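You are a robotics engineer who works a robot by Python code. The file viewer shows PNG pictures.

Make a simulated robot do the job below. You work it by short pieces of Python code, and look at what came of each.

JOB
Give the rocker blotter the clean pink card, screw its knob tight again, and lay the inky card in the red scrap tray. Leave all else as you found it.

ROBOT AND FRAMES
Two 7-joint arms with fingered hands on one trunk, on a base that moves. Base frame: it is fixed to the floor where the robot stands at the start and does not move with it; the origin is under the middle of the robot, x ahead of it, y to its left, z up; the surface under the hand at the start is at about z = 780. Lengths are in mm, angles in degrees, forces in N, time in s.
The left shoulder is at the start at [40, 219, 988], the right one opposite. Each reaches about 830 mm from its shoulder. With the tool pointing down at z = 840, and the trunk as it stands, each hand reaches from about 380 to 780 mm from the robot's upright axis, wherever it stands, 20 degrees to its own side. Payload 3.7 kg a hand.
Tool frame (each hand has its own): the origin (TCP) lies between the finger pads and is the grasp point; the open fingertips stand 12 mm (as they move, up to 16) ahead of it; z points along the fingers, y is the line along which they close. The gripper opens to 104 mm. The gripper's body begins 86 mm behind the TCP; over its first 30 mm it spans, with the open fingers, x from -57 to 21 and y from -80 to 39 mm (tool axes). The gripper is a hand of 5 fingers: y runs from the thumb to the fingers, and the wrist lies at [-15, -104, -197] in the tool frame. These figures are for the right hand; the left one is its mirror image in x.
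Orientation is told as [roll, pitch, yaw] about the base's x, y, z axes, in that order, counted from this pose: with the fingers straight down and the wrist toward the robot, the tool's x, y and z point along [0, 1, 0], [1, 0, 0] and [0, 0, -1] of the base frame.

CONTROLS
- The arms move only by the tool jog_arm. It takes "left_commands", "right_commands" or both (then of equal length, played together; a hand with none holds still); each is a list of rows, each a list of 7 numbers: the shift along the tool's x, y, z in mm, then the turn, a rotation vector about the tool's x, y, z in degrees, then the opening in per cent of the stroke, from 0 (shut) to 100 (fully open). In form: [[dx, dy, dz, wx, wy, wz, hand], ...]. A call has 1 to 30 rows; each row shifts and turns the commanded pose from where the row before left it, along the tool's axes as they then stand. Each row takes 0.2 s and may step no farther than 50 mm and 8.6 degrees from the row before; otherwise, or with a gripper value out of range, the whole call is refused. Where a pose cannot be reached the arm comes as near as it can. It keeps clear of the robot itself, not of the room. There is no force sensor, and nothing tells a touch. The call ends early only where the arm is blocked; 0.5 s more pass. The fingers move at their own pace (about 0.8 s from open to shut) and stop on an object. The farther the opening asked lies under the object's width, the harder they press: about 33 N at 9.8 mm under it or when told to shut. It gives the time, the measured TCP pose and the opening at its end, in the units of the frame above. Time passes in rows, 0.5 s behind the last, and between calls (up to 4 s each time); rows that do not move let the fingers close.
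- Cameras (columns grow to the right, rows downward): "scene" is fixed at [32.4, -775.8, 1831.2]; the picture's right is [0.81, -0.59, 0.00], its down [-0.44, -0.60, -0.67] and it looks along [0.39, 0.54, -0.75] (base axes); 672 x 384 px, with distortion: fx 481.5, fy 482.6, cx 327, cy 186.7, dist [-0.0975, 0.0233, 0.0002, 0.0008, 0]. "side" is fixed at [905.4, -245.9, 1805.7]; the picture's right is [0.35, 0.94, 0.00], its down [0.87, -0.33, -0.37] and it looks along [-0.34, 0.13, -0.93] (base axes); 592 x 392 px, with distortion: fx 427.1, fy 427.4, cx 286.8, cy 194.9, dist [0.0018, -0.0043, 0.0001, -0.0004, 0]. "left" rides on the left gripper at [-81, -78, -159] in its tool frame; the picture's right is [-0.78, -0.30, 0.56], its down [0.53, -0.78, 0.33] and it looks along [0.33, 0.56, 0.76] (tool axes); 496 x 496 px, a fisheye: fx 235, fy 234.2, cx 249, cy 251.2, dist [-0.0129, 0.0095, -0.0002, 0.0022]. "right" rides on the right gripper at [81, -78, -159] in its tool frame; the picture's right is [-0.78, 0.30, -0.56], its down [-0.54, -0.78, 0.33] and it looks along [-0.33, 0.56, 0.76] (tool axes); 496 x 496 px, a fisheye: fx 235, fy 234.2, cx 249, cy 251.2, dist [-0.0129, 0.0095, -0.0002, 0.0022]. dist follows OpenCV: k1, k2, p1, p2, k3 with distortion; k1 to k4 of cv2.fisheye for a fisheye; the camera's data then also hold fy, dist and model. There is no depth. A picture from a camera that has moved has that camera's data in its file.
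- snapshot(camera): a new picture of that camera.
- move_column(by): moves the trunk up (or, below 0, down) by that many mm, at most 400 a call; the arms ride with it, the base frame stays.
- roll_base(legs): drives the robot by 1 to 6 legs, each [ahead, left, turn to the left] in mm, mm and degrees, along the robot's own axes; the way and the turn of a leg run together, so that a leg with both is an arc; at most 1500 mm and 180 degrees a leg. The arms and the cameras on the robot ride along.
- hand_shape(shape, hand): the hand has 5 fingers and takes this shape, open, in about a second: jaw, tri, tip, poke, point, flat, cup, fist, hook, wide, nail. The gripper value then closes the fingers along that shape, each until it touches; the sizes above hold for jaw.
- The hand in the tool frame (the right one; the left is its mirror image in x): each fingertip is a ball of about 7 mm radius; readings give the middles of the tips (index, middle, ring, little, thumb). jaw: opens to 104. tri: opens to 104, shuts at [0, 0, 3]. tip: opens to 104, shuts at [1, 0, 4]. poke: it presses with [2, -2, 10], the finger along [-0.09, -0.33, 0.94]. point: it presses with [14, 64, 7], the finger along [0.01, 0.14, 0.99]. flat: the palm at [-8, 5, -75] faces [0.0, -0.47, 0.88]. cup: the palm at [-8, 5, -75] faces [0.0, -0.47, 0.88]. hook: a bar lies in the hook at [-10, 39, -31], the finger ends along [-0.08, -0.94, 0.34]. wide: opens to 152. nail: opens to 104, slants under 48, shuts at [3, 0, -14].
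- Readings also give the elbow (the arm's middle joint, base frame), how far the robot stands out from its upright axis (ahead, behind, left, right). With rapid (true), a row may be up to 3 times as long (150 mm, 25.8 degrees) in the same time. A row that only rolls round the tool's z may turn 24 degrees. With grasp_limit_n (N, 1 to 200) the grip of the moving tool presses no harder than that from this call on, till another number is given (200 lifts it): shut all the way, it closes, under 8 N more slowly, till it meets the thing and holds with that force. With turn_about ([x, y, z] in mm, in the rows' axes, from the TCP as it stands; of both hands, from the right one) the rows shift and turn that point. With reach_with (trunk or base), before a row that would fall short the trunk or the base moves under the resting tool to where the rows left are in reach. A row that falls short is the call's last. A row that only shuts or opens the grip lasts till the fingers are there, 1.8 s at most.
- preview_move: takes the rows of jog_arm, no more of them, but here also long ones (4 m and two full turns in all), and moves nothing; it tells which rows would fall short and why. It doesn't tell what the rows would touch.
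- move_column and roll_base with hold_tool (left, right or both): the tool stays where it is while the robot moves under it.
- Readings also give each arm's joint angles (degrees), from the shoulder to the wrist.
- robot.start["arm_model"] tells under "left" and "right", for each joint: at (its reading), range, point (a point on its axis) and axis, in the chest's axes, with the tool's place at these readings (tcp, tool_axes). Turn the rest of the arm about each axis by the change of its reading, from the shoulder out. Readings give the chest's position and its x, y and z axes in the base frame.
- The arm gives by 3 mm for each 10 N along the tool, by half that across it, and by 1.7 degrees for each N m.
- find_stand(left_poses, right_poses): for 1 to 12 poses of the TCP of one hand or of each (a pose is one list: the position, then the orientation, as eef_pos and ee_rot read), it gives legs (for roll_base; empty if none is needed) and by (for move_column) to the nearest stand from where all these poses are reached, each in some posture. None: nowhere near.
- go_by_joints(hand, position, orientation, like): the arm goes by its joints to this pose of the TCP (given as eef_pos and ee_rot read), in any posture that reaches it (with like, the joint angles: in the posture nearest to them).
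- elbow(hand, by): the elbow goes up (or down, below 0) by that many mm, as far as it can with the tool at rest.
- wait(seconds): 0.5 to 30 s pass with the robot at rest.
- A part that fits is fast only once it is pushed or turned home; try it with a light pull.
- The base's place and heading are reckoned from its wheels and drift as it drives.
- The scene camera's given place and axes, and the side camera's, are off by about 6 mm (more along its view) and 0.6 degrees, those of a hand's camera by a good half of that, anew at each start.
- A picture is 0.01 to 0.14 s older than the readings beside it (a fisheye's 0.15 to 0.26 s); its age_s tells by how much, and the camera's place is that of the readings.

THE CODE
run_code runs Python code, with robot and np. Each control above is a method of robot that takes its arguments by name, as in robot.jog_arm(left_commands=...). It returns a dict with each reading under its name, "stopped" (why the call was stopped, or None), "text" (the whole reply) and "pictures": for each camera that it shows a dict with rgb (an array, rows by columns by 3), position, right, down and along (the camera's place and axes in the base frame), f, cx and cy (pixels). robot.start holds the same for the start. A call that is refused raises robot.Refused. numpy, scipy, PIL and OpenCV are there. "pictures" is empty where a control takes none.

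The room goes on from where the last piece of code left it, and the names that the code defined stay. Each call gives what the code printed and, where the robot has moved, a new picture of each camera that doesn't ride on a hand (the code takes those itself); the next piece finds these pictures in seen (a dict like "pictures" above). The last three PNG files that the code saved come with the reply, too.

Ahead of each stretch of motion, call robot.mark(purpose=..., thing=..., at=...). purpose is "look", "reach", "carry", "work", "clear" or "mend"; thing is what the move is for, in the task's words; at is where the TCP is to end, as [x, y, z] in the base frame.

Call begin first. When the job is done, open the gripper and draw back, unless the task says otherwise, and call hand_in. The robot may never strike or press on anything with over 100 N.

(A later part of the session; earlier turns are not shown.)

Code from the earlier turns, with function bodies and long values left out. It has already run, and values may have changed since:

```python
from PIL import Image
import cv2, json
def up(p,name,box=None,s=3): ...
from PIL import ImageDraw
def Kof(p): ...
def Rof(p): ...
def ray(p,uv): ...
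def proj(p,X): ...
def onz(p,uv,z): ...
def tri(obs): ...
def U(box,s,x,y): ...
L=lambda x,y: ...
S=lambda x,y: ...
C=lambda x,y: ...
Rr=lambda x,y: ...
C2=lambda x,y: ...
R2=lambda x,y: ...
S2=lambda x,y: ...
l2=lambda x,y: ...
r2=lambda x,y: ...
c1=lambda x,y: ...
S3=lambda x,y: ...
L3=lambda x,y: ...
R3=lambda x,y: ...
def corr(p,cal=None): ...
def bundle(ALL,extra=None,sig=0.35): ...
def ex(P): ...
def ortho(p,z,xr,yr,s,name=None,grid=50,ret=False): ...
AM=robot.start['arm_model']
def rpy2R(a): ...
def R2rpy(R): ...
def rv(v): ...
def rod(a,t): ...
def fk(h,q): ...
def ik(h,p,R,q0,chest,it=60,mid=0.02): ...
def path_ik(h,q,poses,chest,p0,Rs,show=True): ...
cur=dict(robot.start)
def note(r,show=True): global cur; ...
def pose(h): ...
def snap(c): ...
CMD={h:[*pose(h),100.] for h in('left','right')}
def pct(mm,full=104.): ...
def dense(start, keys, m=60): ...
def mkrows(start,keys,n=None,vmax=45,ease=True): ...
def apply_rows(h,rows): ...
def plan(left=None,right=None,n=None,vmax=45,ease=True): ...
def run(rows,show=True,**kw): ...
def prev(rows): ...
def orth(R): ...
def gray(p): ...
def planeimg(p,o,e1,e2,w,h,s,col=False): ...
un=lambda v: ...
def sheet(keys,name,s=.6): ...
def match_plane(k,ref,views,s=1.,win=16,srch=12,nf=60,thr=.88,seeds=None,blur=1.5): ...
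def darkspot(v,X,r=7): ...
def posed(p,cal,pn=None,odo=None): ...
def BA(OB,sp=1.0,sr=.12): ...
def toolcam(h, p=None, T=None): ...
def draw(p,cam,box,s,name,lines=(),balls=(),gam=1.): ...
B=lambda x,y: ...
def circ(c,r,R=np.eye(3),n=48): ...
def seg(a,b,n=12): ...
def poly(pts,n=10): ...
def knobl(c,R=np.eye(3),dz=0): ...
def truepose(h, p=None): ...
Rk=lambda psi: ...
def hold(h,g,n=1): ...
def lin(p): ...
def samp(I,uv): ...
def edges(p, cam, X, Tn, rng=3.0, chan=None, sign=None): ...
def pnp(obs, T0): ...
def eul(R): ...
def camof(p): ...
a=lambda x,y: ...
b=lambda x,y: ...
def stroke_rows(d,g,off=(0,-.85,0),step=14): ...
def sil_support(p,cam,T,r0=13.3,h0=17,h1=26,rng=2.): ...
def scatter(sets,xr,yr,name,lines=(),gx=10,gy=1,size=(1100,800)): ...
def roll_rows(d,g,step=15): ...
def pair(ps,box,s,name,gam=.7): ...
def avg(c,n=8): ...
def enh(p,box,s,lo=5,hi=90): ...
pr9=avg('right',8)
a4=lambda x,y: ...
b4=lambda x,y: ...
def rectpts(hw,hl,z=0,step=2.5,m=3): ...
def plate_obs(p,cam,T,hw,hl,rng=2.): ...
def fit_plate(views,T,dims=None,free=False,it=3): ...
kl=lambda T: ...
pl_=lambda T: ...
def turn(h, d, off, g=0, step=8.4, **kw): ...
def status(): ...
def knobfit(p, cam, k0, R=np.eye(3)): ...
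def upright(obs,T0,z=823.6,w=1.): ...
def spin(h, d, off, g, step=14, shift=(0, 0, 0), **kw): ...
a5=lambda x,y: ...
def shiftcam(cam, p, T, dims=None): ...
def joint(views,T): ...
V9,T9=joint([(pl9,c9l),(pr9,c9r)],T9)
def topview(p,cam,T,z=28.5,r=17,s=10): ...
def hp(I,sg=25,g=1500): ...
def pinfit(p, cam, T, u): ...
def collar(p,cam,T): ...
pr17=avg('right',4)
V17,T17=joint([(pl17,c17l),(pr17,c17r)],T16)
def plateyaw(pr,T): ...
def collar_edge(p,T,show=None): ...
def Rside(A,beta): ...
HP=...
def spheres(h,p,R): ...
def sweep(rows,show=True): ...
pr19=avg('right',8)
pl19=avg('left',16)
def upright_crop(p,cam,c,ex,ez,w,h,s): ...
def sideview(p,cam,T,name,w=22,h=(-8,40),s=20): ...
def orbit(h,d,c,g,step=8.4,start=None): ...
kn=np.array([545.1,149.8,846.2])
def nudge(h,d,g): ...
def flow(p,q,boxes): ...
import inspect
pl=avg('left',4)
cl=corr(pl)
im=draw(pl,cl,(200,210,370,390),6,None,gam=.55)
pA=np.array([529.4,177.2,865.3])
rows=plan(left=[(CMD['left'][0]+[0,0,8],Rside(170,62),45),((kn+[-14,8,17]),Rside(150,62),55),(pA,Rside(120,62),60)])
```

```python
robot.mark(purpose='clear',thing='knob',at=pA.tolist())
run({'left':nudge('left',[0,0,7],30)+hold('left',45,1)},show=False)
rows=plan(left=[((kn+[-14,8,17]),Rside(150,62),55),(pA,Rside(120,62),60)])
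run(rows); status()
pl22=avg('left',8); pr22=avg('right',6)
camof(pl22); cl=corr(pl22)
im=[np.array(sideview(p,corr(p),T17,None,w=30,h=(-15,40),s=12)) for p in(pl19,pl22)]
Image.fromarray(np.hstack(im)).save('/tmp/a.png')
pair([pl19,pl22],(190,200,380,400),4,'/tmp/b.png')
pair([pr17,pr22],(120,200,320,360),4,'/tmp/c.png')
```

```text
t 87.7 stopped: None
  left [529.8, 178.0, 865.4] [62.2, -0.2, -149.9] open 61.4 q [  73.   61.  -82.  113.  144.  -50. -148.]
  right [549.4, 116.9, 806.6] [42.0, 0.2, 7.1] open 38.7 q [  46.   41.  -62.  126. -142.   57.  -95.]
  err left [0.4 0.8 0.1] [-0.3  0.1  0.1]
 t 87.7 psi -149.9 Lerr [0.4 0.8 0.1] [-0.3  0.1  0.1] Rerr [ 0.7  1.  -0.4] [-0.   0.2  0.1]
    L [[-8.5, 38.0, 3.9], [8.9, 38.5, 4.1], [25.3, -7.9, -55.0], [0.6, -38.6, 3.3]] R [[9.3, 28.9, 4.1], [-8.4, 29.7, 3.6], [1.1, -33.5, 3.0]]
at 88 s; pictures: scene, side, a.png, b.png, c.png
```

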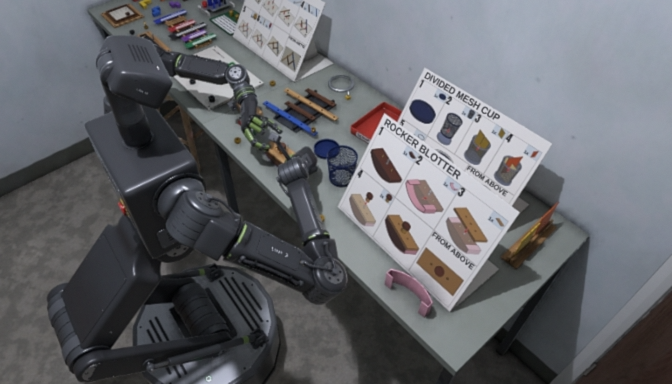

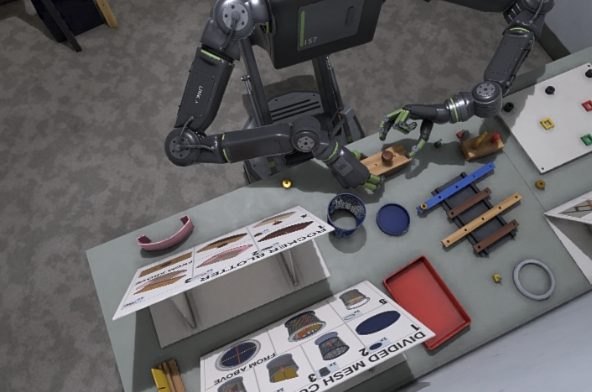

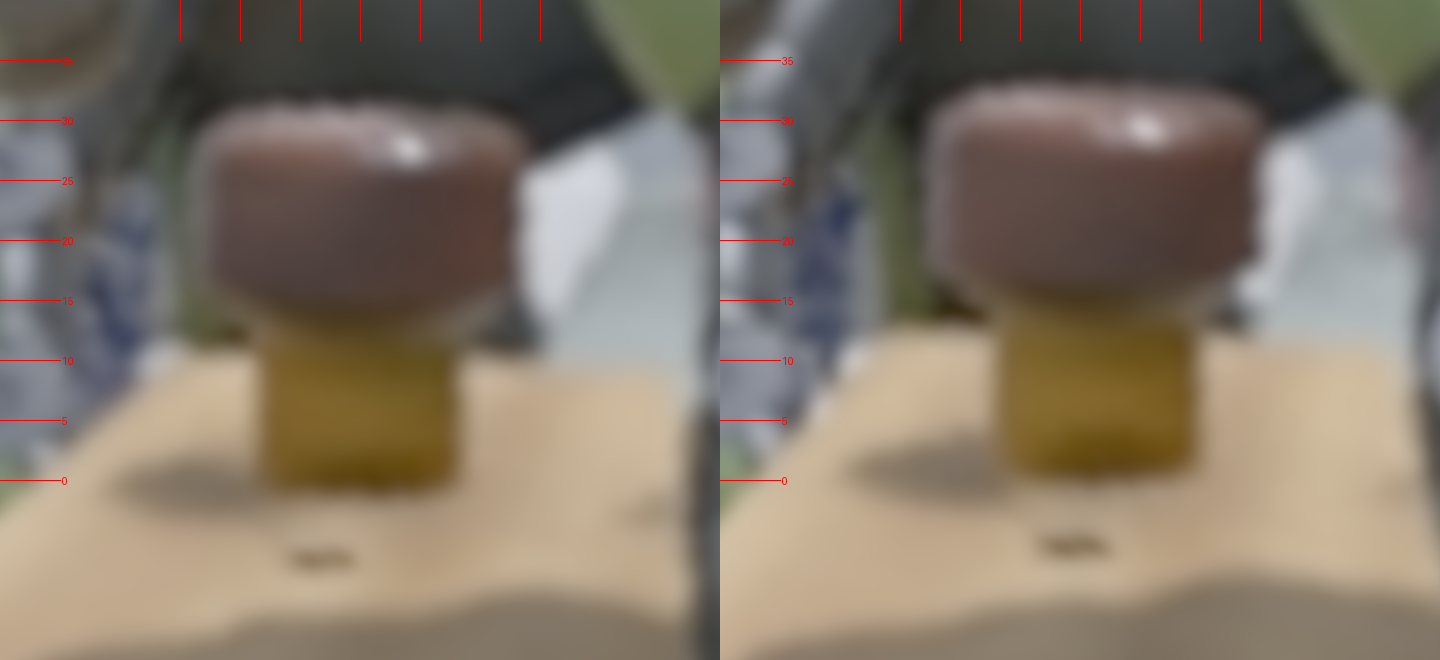

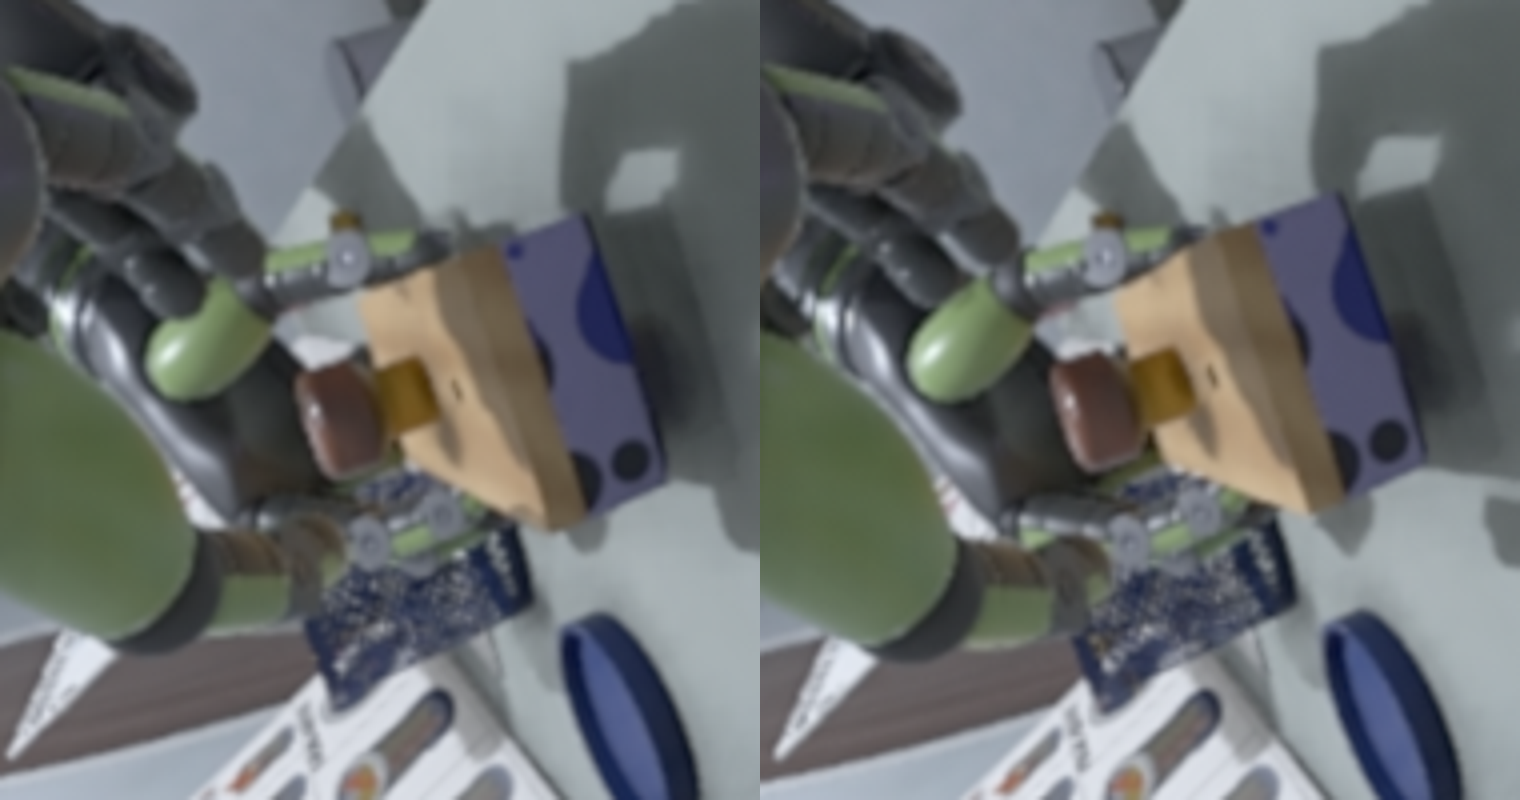

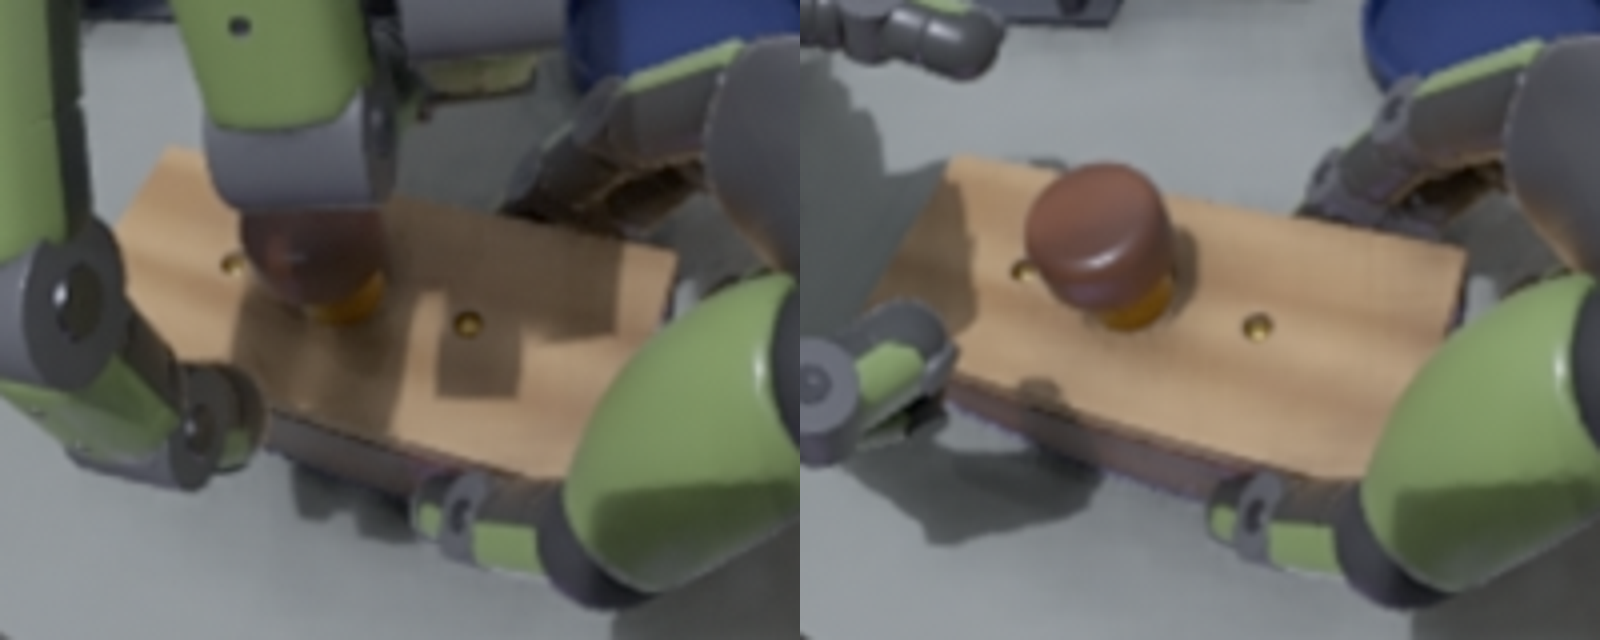

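```python
from scipy.ndimage import gaussian_filter
def chroma(p,T,off=(0,0)):
    cam=corr(p); v=un((T[0]-cam['position'])*[1,1,0]); ex=np.cross(v,[0,0,1.])
    I=upright_crop(p,cam,T[0]+ex*off[0]+[0,0,off[1]],ex,np.array([0,0,1.]),18,(-4,36),16)
    return I
A_=chroma(pl19,T17); B_=chroma(pl22,T17,(1.3,1.6))
def enh(I):
    r=I[...,0]; c=(I[...,0]-I[...,2])
    return np.vstack([np.clip((I-15)*3.5,0,255),np.repeat(np.clip((c+5)*8,0,255)[...,None],3,2)])
Image.fromarray(np.hstack([enh(A_),enh(B_)]).astype(np.uint8)).save('/tmp/a.png')
cr=corr(pr22)
I=np.asarray(pr22['rgb'])[235:290,170:225]
I=cv2.resize(I.astype(np.float32),None,fx=14,fy=14,interpolation=cv2.INTER_CUBIC)
Image.fromarray(np.clip((I-30)*2.6,0,255).astype(np.uint8)).save('/tmp/b.png')
```

```text
at 88 s; pictures: a.png, b.png
```

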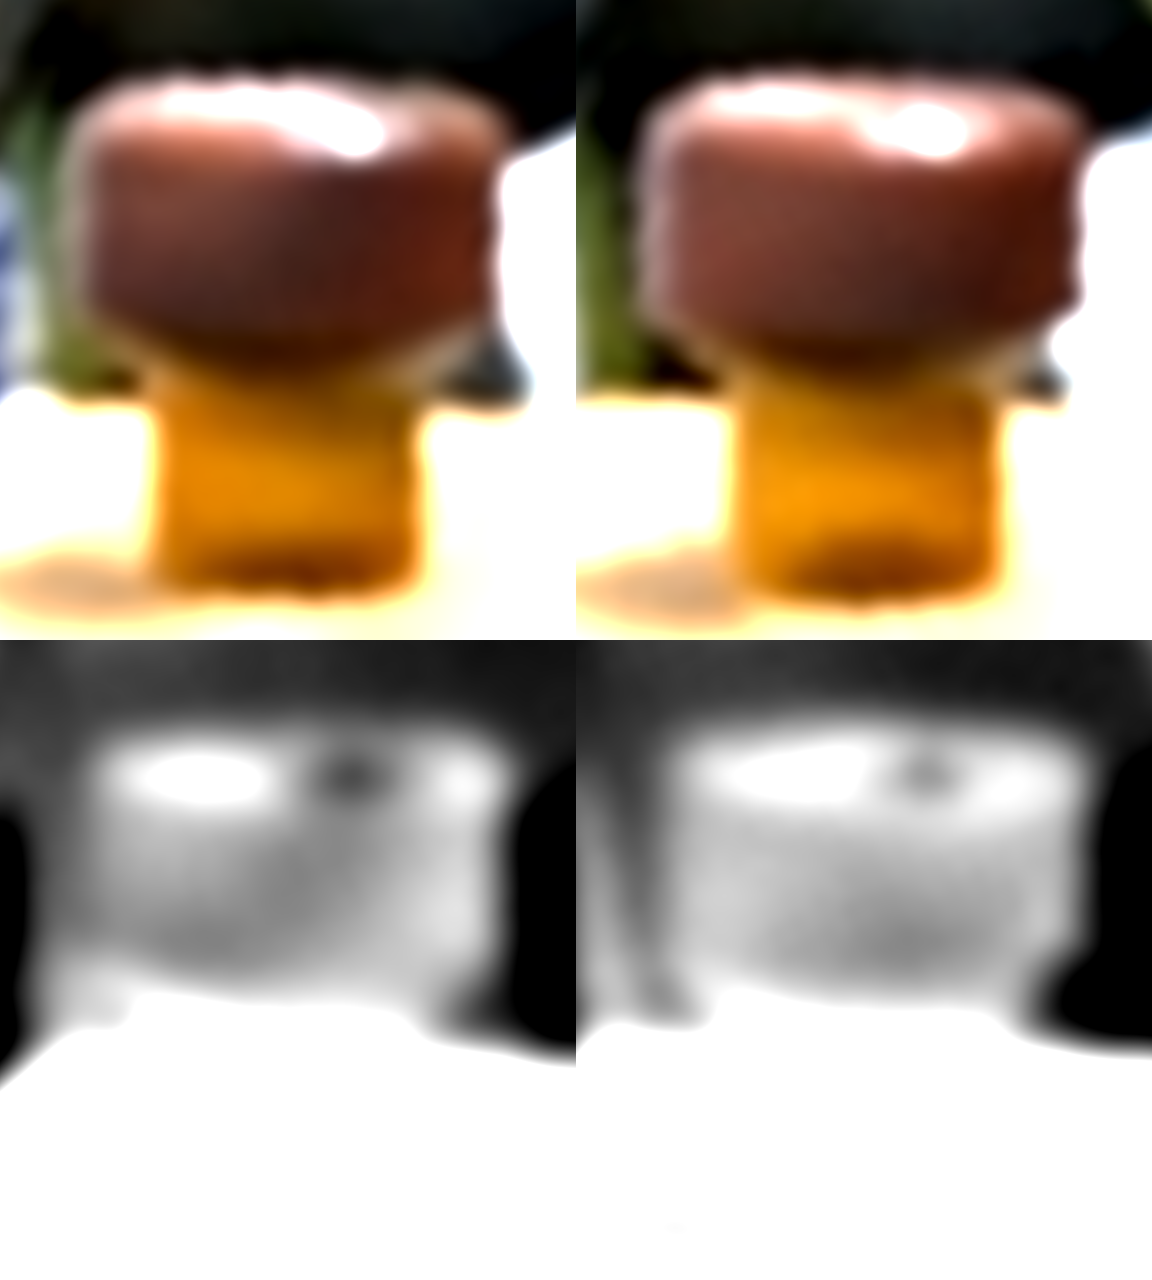

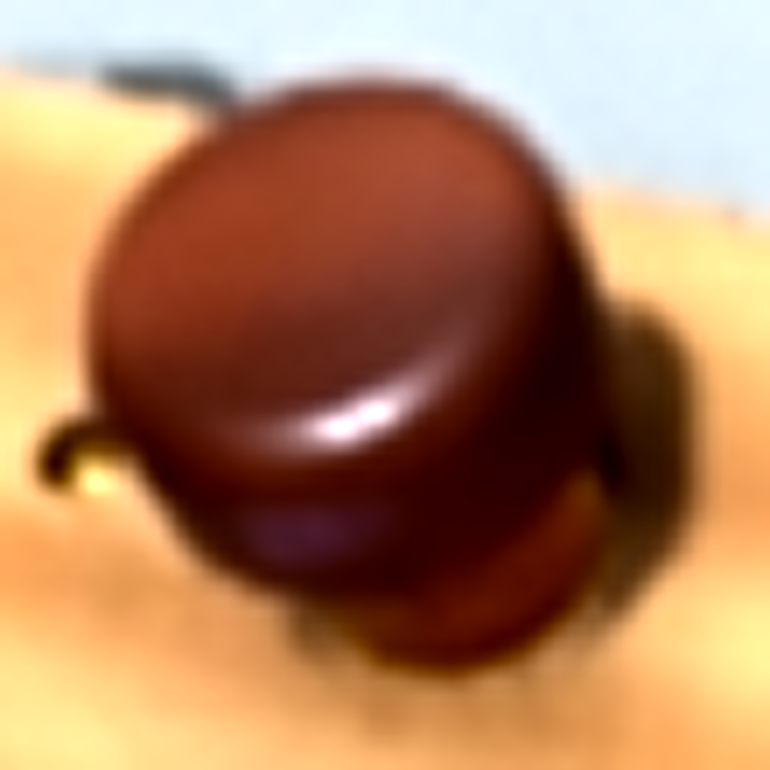

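```python
ims=[]
names=[k for k in globals() if k.startswith('pr') and k[2:].rstrip('b').isdigit()]
print(names)
for k in names:
    p=globals()[k]
    I=np.asarray(p['rgb'])[215:305,150:250]
    I=cv2.resize(I.astype(np.float32),None,fx=3,fy=3,interpolation=cv2.INTER_CUBIC)
    im=Image.fromarray(np.clip((I-25)*2.2,0,255).astype(np.uint8)); ImageDraw.Draw(im).text((3,3),k,fill=(255,0,0)); ims.append(np.array(im))
while len(ims)%5: ims.append(ims[0]*0)
Image.fromarray(np.vstack([np.hstack(ims[i:i+5]) for i in range(0,len(ims),5)])).save('/tmp/a.png')
```

```text
['pr1', 'pr2', 'pr3', 'pr4', 'pr5', 'pr6', 'pr7', 'pr8', 'pr9', 'pr10', 'pr11', 'pr13', 'pr15', 'pr16', 'pr17', 'pr18', 'pr19', 'pr20', 'pr21', 'pr22']
at 88 s; pictures: a.png
```

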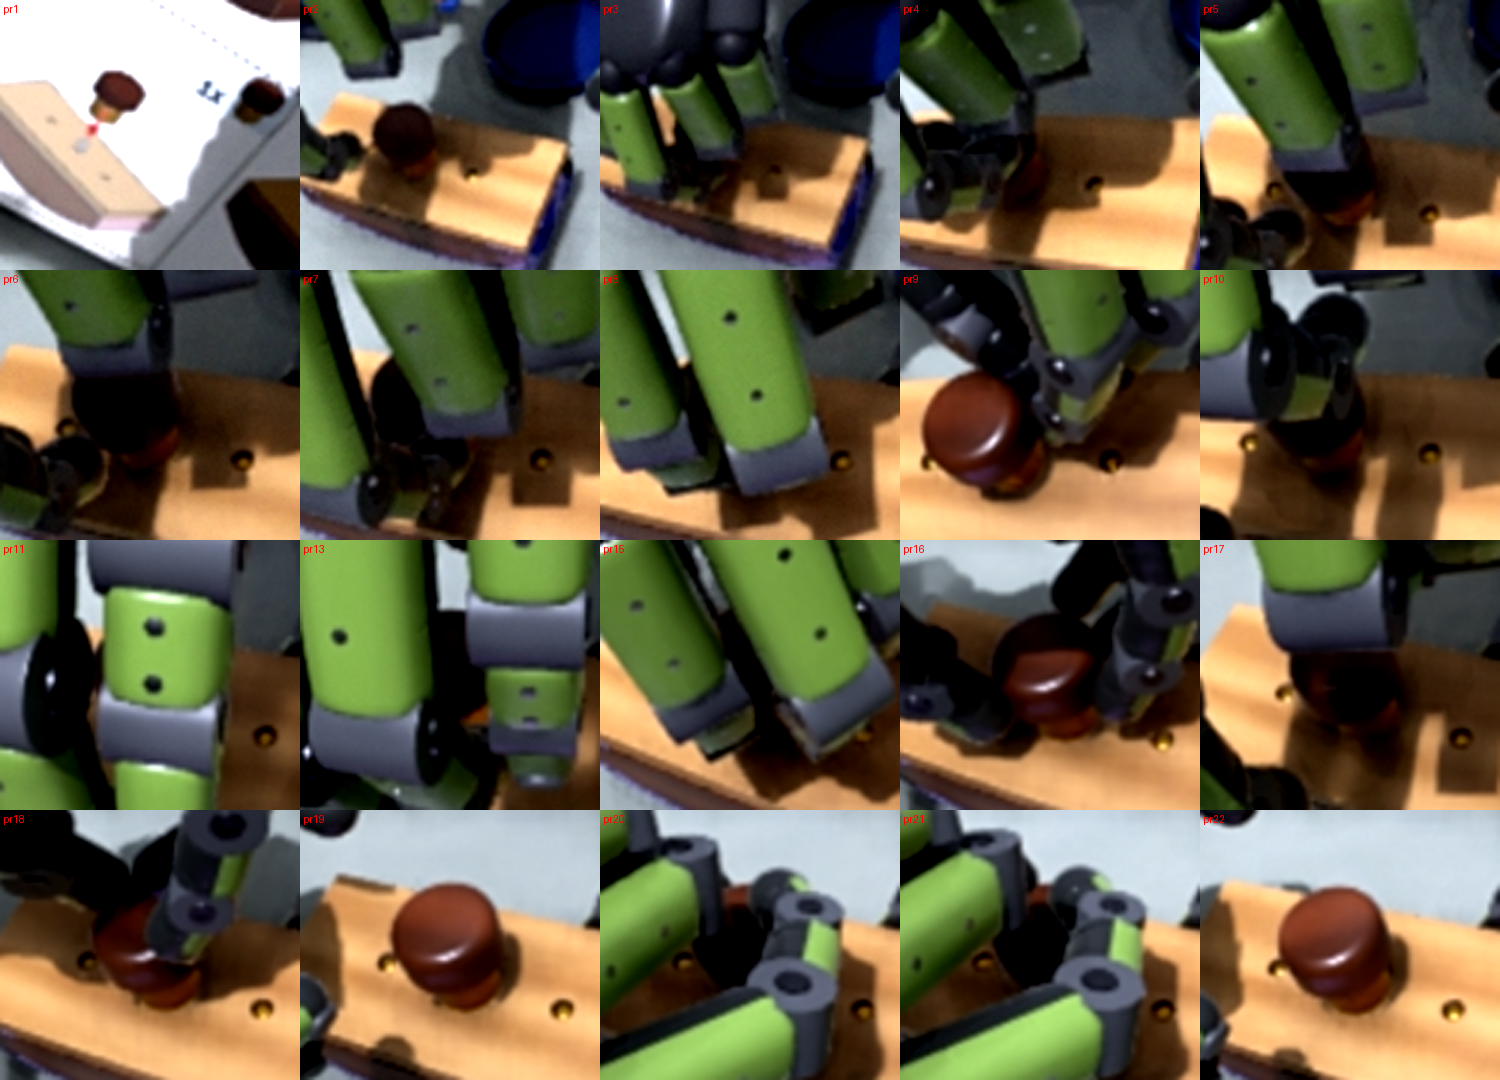

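```python
T22,d_,res,n_=fit_plate([(pr22,corr(pr22)),(pl22,corr(pl22))],T17); print(T22[0].round(1),np.round(eul(T22[1]),1) if callable(eul) else '',res,n_)
def grain(p,T,z=30.,show=None):
    cam=corr(p); k,res,n=knobfit(p,cam,T[0]+T[1]@[0,0,22.5],T[1]); Tk=(k-T[1]@[0,0,22.5],T[1])
    I=topview(p,cam,Tk,z=z,r=17,s=10); c=I[...,0]-I[...,2]*.9
    yy,xx=np.mgrid[-17:17:.1,-17:17:.1]; m=(xx**2+yy**2<9.5**2); gy,gx=np.gradient(gaussian_filter(c,6))
    J=np.array([[(gx*gx)[m].sum(),(gx*gy)[m].sum()],[(gx*gy)[m].sum(),(gy*gy)[m].sum()]]); w,v=np.linalg.eigh(J); e=v[:,1]
    g=np.array([gx[m].mean(),gy[m].mean()]); e=e*np.sign(e@g)
    ang=np.degrees(np.arctan2(-e[0],-e[1]))   # bright side's azimuth in the blotter frame, CCW
    lo,hi=np.percentile(c[m],[1,99]); V=np.clip((c-lo+3)/(hi-lo+6)*255,0,255)
    return ang,w[0]/w[1],np.vstack([np.clip((I-25)*2.4,0,255),np.repeat(V[...,None],3,2)]).astype(np.uint8)
out=[grain(p,T) for p,T in[(pr9,T9),(pr19,T17),(pr22,T22)]]
print([(round(o[0],1),round(o[1],2)) for o in out]); Image.fromarray(np.hstack([o[2] for o in out])).save('/tmp/a.png')
```

```text
[542.9 153.  825.9] [-1.7  1.1  6. ] 0.19668931144927015 222
[(np.float32(22.4), np.float32(0.23)), (np.float32(14.2), np.float32(0.09)), (np.float32(38.6), np.float32(0.06))]
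at 88 s; pictures: a.png
```

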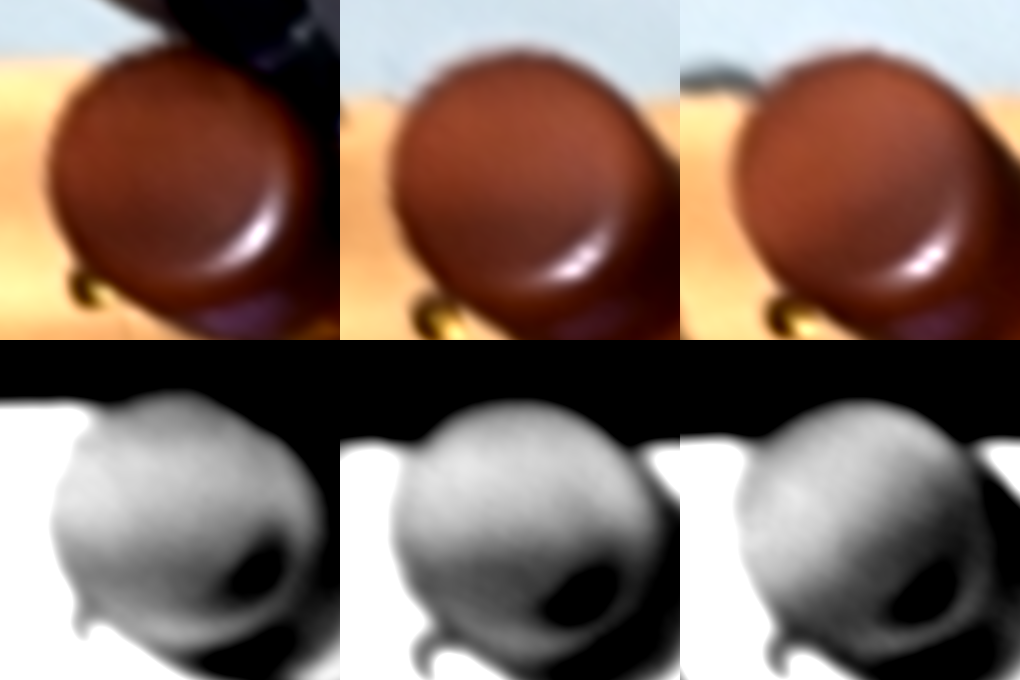

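```python
def grain(p,T,z=30.):
    cam=corr(p); k,res,n=knobfit(p,cam,T[0]+T[1]@[0,0,22.5],T[1]); Tk=(k-T[1]@[0,0,22.5],T[1])
    I=topview(p,cam,Tk,z=z,r=17,s=10); L=(np.clip(I,0,255)/255)**2.2; c=np.maximum(L[...,0]-L[...,1]*1.0,1e-5)**(1/2.2)*255
    yy,xx=np.mgrid[-17:17:.1,-17:17:.1]; m=(xx**2+yy**2<9.5**2)&(I[...,2]<np.median(I[...,2][xx**2+yy**2<90])*1.35); best=[]
    for a_ in range(0,180,2):
        s=(-xx*np.sin(np.radians(a_))-yy*np.cos(np.radians(a_)))[m]/10; A=np.c_[np.vander(s,6),xx[m],yy[m]]; co=np.linalg.lstsq(A[::7],c[m][::7],rcond=None)[0]
        best.append((np.std(A@co-c[m]),a_,np.polyfit(s,c[m],1)[0]))
    e,a_,sl=min(best); ang=a_ if sl>0 else a_+180
    lo,hi=np.percentile(c[m],[1,99]); V=np.clip((c-lo+3)/(hi-lo+6)*255,0,255)
    return ang,e/max(best)[0],np.vstack([np.clip((I-25)*2.4,0,255),np.repeat(V[...,None],3,2)]).astype(np.uint8)
out=[grain(p,T) for p,T in[(pr9,T9),(pr19,T17),(pr22,T22)]]
print([(o[0],round(o[1],2)) for o in out]); Image.fromarray(np.hstack([o[2] for o in out])).save('/tmp/a.png')
for nm,views in[('R',[(pr22,corr(pr22))]),('L',[(pl22,corr(pl22))]),('R19',[(pr19,corr(pr19))]),('L19',[(pl19,corr(pl19))])]:
    T_,d_,res,n_=fit_plate(views,T22 if len(nm)==1 else T17); print(nm,T_[0].round(1),np.round(eul(T_[1]),1),res,n_, 'knob',(T_[0]+T_[1]@[0,0,22.5]).round(1))
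k1,res,n=knobfit(pr22,corr(pr22),T22[0]+T22[1]@[0,0,22.5],T22[1]); print(k1,res,n)
k1,res,n=knobfit(pr19,corr(pr19),T17[0]+T17[1]@[0,0,22.5],T17[1]); print(k1,res,n)
im=[np.array(draw(p,corr(p),bx,4,None,lines=pl_(T22)+kl(T22),gam=.7)) for p,bx in[(pl22,(200,210,380,380)),(pr22,(120,200,320,370))]]
Image.fromarray(np.hstack(im)).save('/tmp/b.png')
```

```text
[(356, np.float64(0.23)), (2, np.float64(0.2)), (36, np.float64(0.17))]
R [543.7 153.6 823.9] [-0.8 -0.3  6.5] 0.08985965474641461 106 knob [543.5 154.  846.4]
L [542.6 150.4 825.1] [-1.4 -1.5  5.9] 0.16926099212371237 123 knob [542.  150.9 847.6]
R19 [543.8 151.1 823.4] [0.  0.9 5.3] 0.09853689423892856 96 knob [544.2 151.1 845.9]
L19 [544.5 148.7 823.3] [-0.7 -1.1  4.1] 0.10959511369887126 121 knob [544.1 149.  845.8]
[541.9 152.2 848.4] 0.2098811067589931 38
[543.4 150.3 846.3] 0.08268178936151178 40
at 88 s; pictures: a.png, b.png
```

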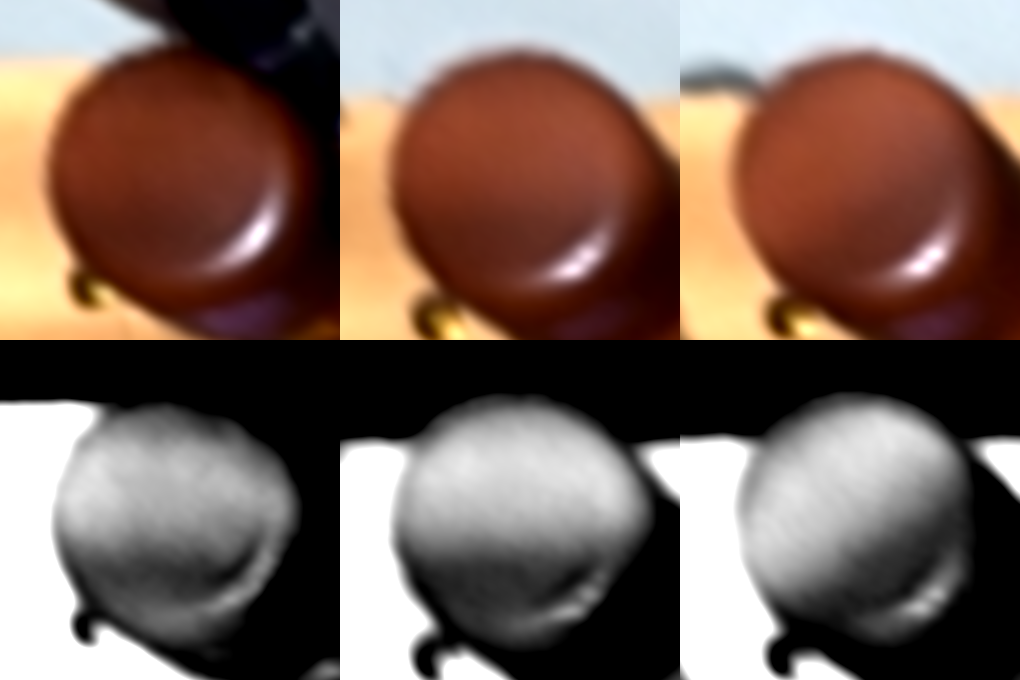

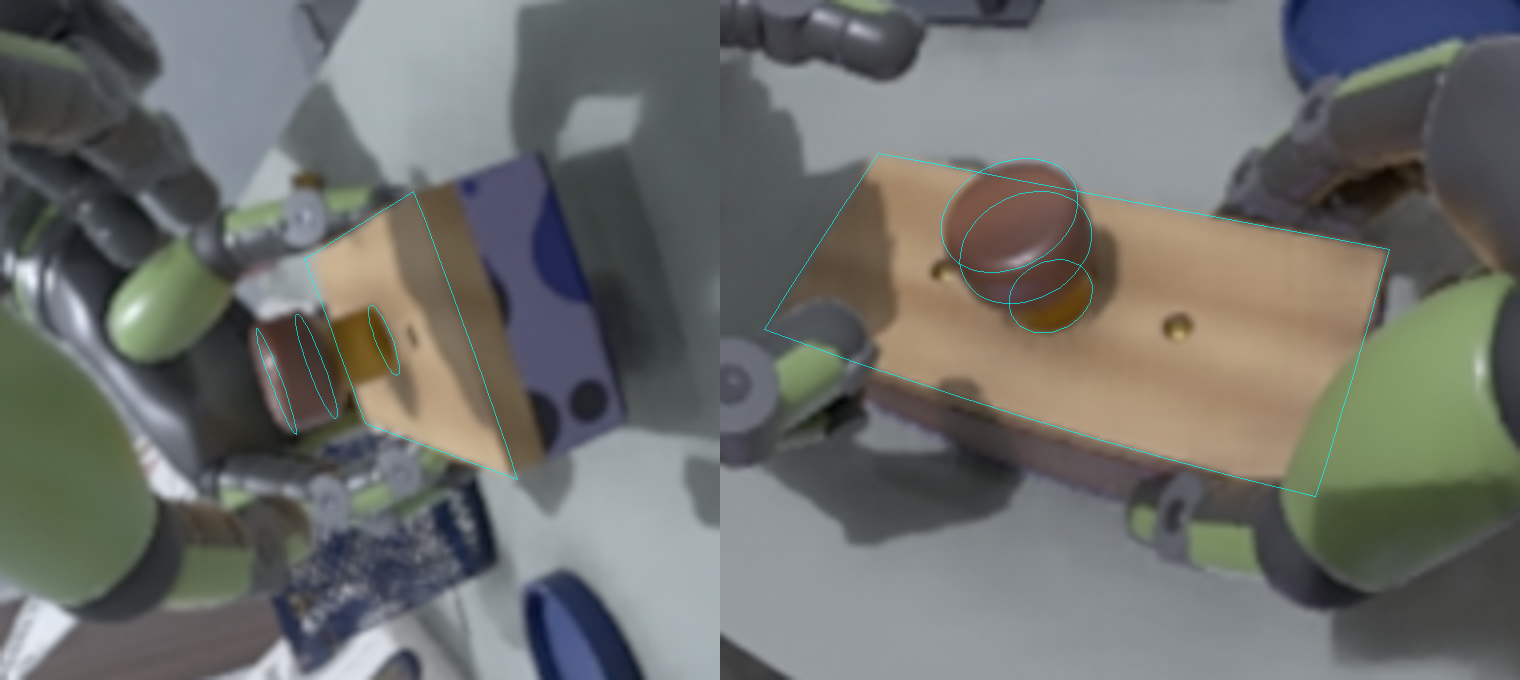

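```python
kn=np.array([542.6,152.0,847.0])
robot.mark(purpose='reach',thing='knob',at=kn.tolist())
r=robot.hand_shape(shape='tip',hand='left'); note(r); CMD['left'][2]=100.
print(cur['left_fingertips'])
def side_pose(A,beta=62,dz=3.5,c=None,back=0.):
    R=Rside(A,beta); c=kn if c is None else c
    return c-R@np.array([0,0,dz])-R[:,2]*back,R
p0,R0=side_pose(80)
rows=plan(left=[(side_pose(95,back=20)[0]+[0,0,3],Rside(95,62),60),(p0,R0,40)])
print(np.round(rows['left'],1)); sweep(rows); prev(rows)
```

```text
t 88.6 stopped: None
  left [529.7, 178.1, 865.3] [62.1, -0.2, -149.9] open 96.8 q [  73.   61.  -82.  113.  144.  -50. -148.]
  right [549.4, 116.9, 806.7] [42.0, 0.2, 7.1] open 38.7 q [  46.   41.  -62.  126. -142.   57.  -95.]
[[-1.1, 57.3, 3.1], [9.3, -4.3, -41.4], [25.3, -7.9, -55.0], [36.4, -8.5, -62.4], [-1.0, -59.5, 1.9]]
[[ 0.6 -2.4  1.5 -4.2  0.   2.2 92.5]
 [ 0.4 -3.3  2.9 -6.9  0.   3.7 79.9]
 [-0.3 -2.4  3.2 -6.9  0.   3.7 67.4]
 [-0.8 -1.4  4.5 -6.9  0.   3.7 55.7]
 [-1.4 -1.  11.7 -6.9  0.   3.7 45.2]
 [-0.9 -1.   7.2 -3.5  0.   1.8 40. ]]
closest hands (27.7, 5, 'tipT', 'tipI')
{('left', 'cam'): (832, 5, [659.0, 327.0, 854.0]), ('left', 'wrist'): (906, 5, [675.0, 301.0, 954.0]), ('left', 'palm'): (869, 5, [568.0, 238.0, 911.0]), ('left', 'litmcp'): (911, 5, [520.0, 199.0, 923.0])}
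6 rows: every row is in reach
left fingertips at the last pose, as now bent (base frame): [[487.0, 164.0, 847.0], [553.0, 189.0, 878.0], [558.0, 191.0, 898.0], [559.0, 192.0, 910.0], [602.0, 144.0, 849.0]]
at 89 s; pictures: scene, side
```

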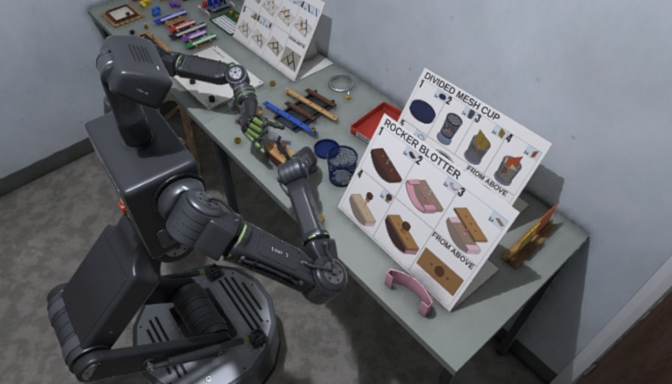

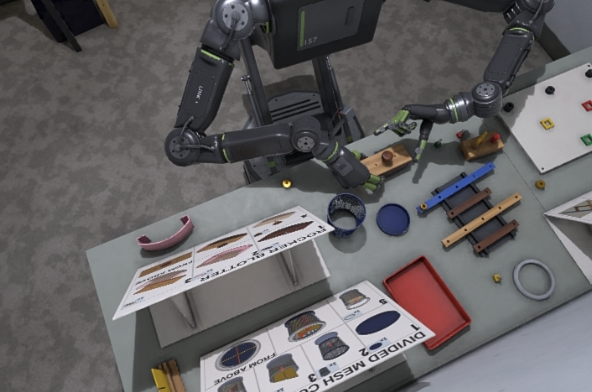

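```python
print(HP)
ps=avg('side',4); pc=avg('scene',4)
def track(h,rows,pt):
    p,R=CMD[h][0].copy(),CMD[h][1].copy(); out=[p+R@pt]
    for v in rows[h]: p=p+R@np.array(v[:3]); R=R@rv(v[3:6]); out.append(p+R@pt)
    return np.array(out)
rows=plan(left=[(side_pose(108,back=6)[0]+[0,0,2],Rside(108,62),62),(side_pose(95)[0],Rside(95,62),50),(p0,R0,40)])
C=track('left',rows,np.array([-81,-78,-159.])-15*np.array([.33,.56,.76])); print(C.round(0)); print(np.round(rows['left'],1))
draw(ps,corr(ps),(400,60,560,200),7,'/tmp/a.png',lines=[C,np.array([[578,397,810],[578,397,878.]])],balls=[(c,22) for c in C])
draw(pc,corr(pc),(200,50,330,170),8,'/tmp/b.png',lines=[C,np.array([[578,397,810],[578,397,878.]])],balls=[(C[0],22)])
print(np.linalg.norm(C[:,:2]-[578,397],axis=1).round(0))
```

```text
{'cam': ([-84, -84, -170], 22), 'wrist': ([15, -104, -197], 48), 'thenar': ([-5, -40, -80], 22), 'thumbip': ([0, -45, -15], 10), 'idxpip': ([-8, 48, -20], 10), 'idxmcp': ([-10, 35, -65], 12), 'litmcp': ([47, 30, -70], 12), 'litpip': ([45, 15, -32], 10), 'palm': ([15, -10, -105], 42), 'tipT': ([0, -30, 3], 8), 'tipI': ([-8, 30, 4], 7)}
[[509. 386. 869.]
 [531. 378. 864.]
 [565. 368. 857.]
 [595. 358. 854.]
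 [623. 348. 853.]
 [649. 336. 853.]
 [661. 328. 853.]]
[[-0.2 -0.4 11.6 -4.2  0.   2.2 85.1]
 [-0.8 -1.  12.2 -6.9  0.   3.7 61.5]
 [-1.3 -0.4  5.4 -6.9 -0.   3.7 54.3]
 [-0.3 -0.6  1.2 -6.9  0.   3.7 47.8]
 [ 0.  -0.5  0.  -6.9  0.   3.7 42.6]
 [-0.  -0.1 -0.  -3.5  0.   1.8 40. ]]
[ 70.  50.  32.  42.  66.  94. 108.]
at 92 s; pictures: a.png, b.png
```

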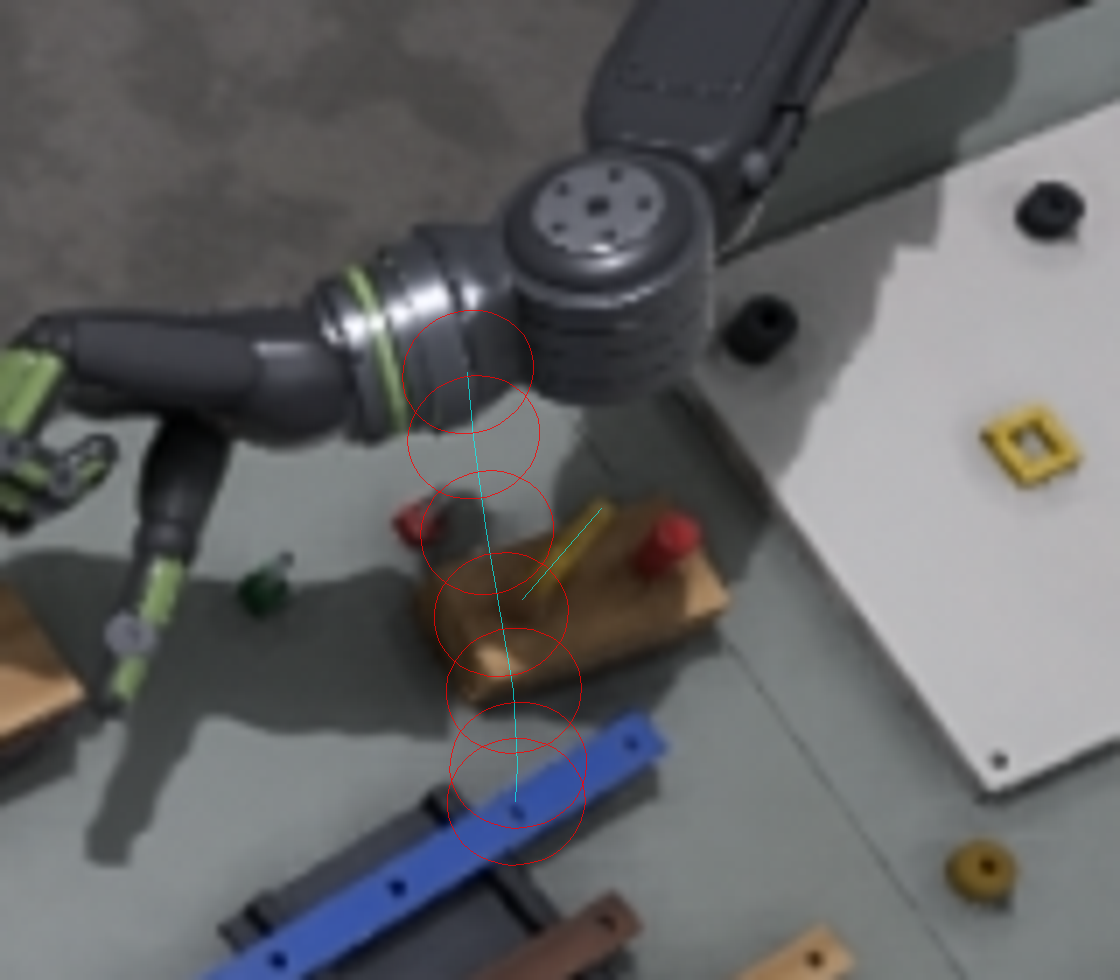

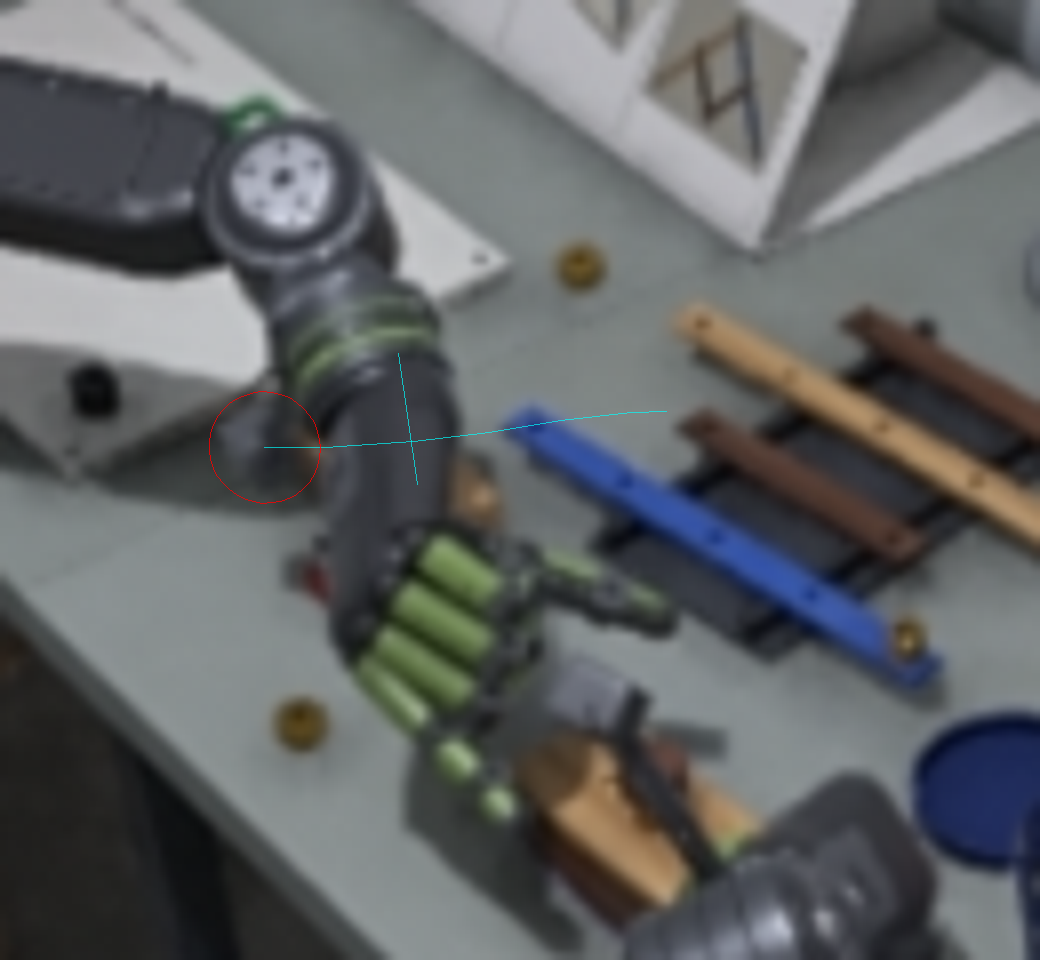

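```python
chest=np.array(cur['chest position']); print(chest, AM['left']['range'])
q=np.array(cur['left_joint angles'])
for beta in(50,40):
    print(beta)
    o=path_ik('left',q,[(str(A),*side_pose(A,beta)) for A in(110,90,70,50,30,10)],chest,*CMD['left'][:2])
    o=path_ik('left',q,[(str(A),*side_pose(A,beta)) for A in(130,150,170,185)],chest,*CMD['left'][:2])
rows=plan(left=[(side_pose(100,50,back=6)[0]+[0,0,2],Rside(100,50),55),(side_pose(80,50)[0],Rside(80,50),45),(*side_pose(30,50),40)])
prev(rows); sweep(rows)
```

```text
[ 135.3  108.8 1043.7] [[-66.0, 170.0], [-23.0, 147.0], [-147.0, 147.0], [2.0, 144.0], [-164.0, 164.0], [-115.0, 115.0], [-172.0, 172.0]]
50
110        [  75.   47.  -80.  100.  135.  -67. -137.] err 0.0 0.0 worst 0.0 elb [399. 544. 986.] wr [591. 323. 988.]
90         [  72.   35.  -73.   85.  134.  -91. -148.] err 0.0 0.0 worst 0.0 elb [432. 495. 968.] wr [647. 296. 988.]
70         [  74.   23.  -72.   69.  131. -111. -160.] err 0.0 0.0 worst 0.0 elb [462. 436. 969.] wr [690. 252. 988.]
50         [  81.   12.  -84.   53.  131. -115. -172.] err 37.9 13.3 worst 51.1 elb [484. 374. 999.] wr [719. 198. 988.]
30         [  84.   -2.  -90.   30.  123. -115. -172.] err 97.6 44.4 worst 142.1 elb [ 488.  296. 1013.] wr [746. 159. 987.]
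10         [  86.  -13.  -98.   11.  114. -115. -172.] err 129.1 76.1 worst 205.2 elb [ 478.  239. 1022.] wr [ 754.  141. 1000.]
130        [  78.   55.  -87.  115.  126.  -43. -119.] err 0.0 0.0 worst 0.0 elb [ 370.  575. 1005.] wr [530. 329. 988.]
150        [  88.   57. -101.  128.   87.  -22.  -70.] err 0.0 0.0 worst 0.0 elb [ 362.  583. 1036.] wr [470. 314. 988.]
170        [ 75.  53. -88. 138.  37. -42. -15.] err 0.0 0.0 worst 0.0 elb [373. 570. 992.] wr [419. 280. 988.]
185        [ 69.  44. -84. 142.  23. -65.   2.] err 0.0 0.0 worst 0.0 elb [399. 536. 961.] wr [390. 243. 988.]
40
110        [  81.   43.  -84.   98.  133.  -70. -127.] err 0.0 0.0 worst 0.0 elb [ 418.  528. 1009.] wr [ 600.  298. 1011.]
90         [  79.   33.  -79.   85.  133.  -91. -141.] err 0.0 0.0 worst 0.0 elb [446. 483. 995.] wr [ 647.  269. 1011.]
70         [  80.   22.  -79.   72.  130. -109. -155.] err 0.0 0.0 worst 0.0 elb [470. 430. 995.] wr [ 681.  227. 1011.]
50         [  86.   13.  -90.   60.  130. -115. -172.] err 18.8 6.0 worst 24.8 elb [ 487.  378. 1025.] wr [ 699.  175. 1011.]
30         [  88.    3.  -93.   49.  123. -115. -172.] err 60.9 29.0 worst 89.9 elb [ 491.  325. 1031.] wr [ 709.  129. 1011.]
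10         [  90.   -4.  -98.   42.  116. -115. -172.] err 82.7 50.8 worst 133.5 elb [ 488.  286. 1041.] wr [ 705.   90. 1015.]
130        [  85.   50.  -90.  112.  125.  -49. -108.] err 0.0 0.0 worst 0.0 elb [ 392.  558. 1025.] wr [ 547.  309. 1011.]
150        [ 92.  53. -99. 124.  99. -32. -71.] err 0.0 0.0 worst 0.0 elb [ 380.  569. 1048.] wr [ 493.  301. 1010.]
170        [ 90.  51. -98. 133.  54. -38. -15.] err 0.0 0.0 worst 0.0 elb [ 389.  562. 1042.] wr [ 445.  275. 1010.]
185        [ 84.  45. -92. 138.  38. -57.   8.] err 0.0 0.0 worst 0.0 elb [ 410.  539. 1019.] wr [ 416.  246. 1010.]
12 rows: left hand would fall short: row 9, 10, 11, 12 (row 9: joint 6, 7 at its end (1 is at the shoulder); short by 1.0 mm and 9.0 degrees; no clear posture reaches the last pose from here; it does with the base 100.0 mm ahead and 0.0 to the left; it does with the tool turned by [-8.0, -5.0, 11.0] degrees about the base axes; with reach_with the robot looks for a place from which the rows are in reach)
left fingertips at the last pose, as now bent (base frame): [[514.0, 202.0, 848.0], [573.0, 166.0, 887.0], [572.0, 160.0, 905.0], [571.0, 158.0, 918.0], [574.0, 101.0, 849.0]]
closest hands (15.4, 11, 'thumbip', 'idxmcp')
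{('left', 'cam'): (855, 0, [527.0, 379.0, 877.0]), ('left', 'wrist'): (929, 0, [556.0, 363.0, 977.0]), ('left', 'palm'): (886, 5, [570.0, 221.0, 928.0]), ('left', 'litmcp'): (918, 5, [520.0, 184.0, 930.0])}
at 94 s; pictures: scene, side
```

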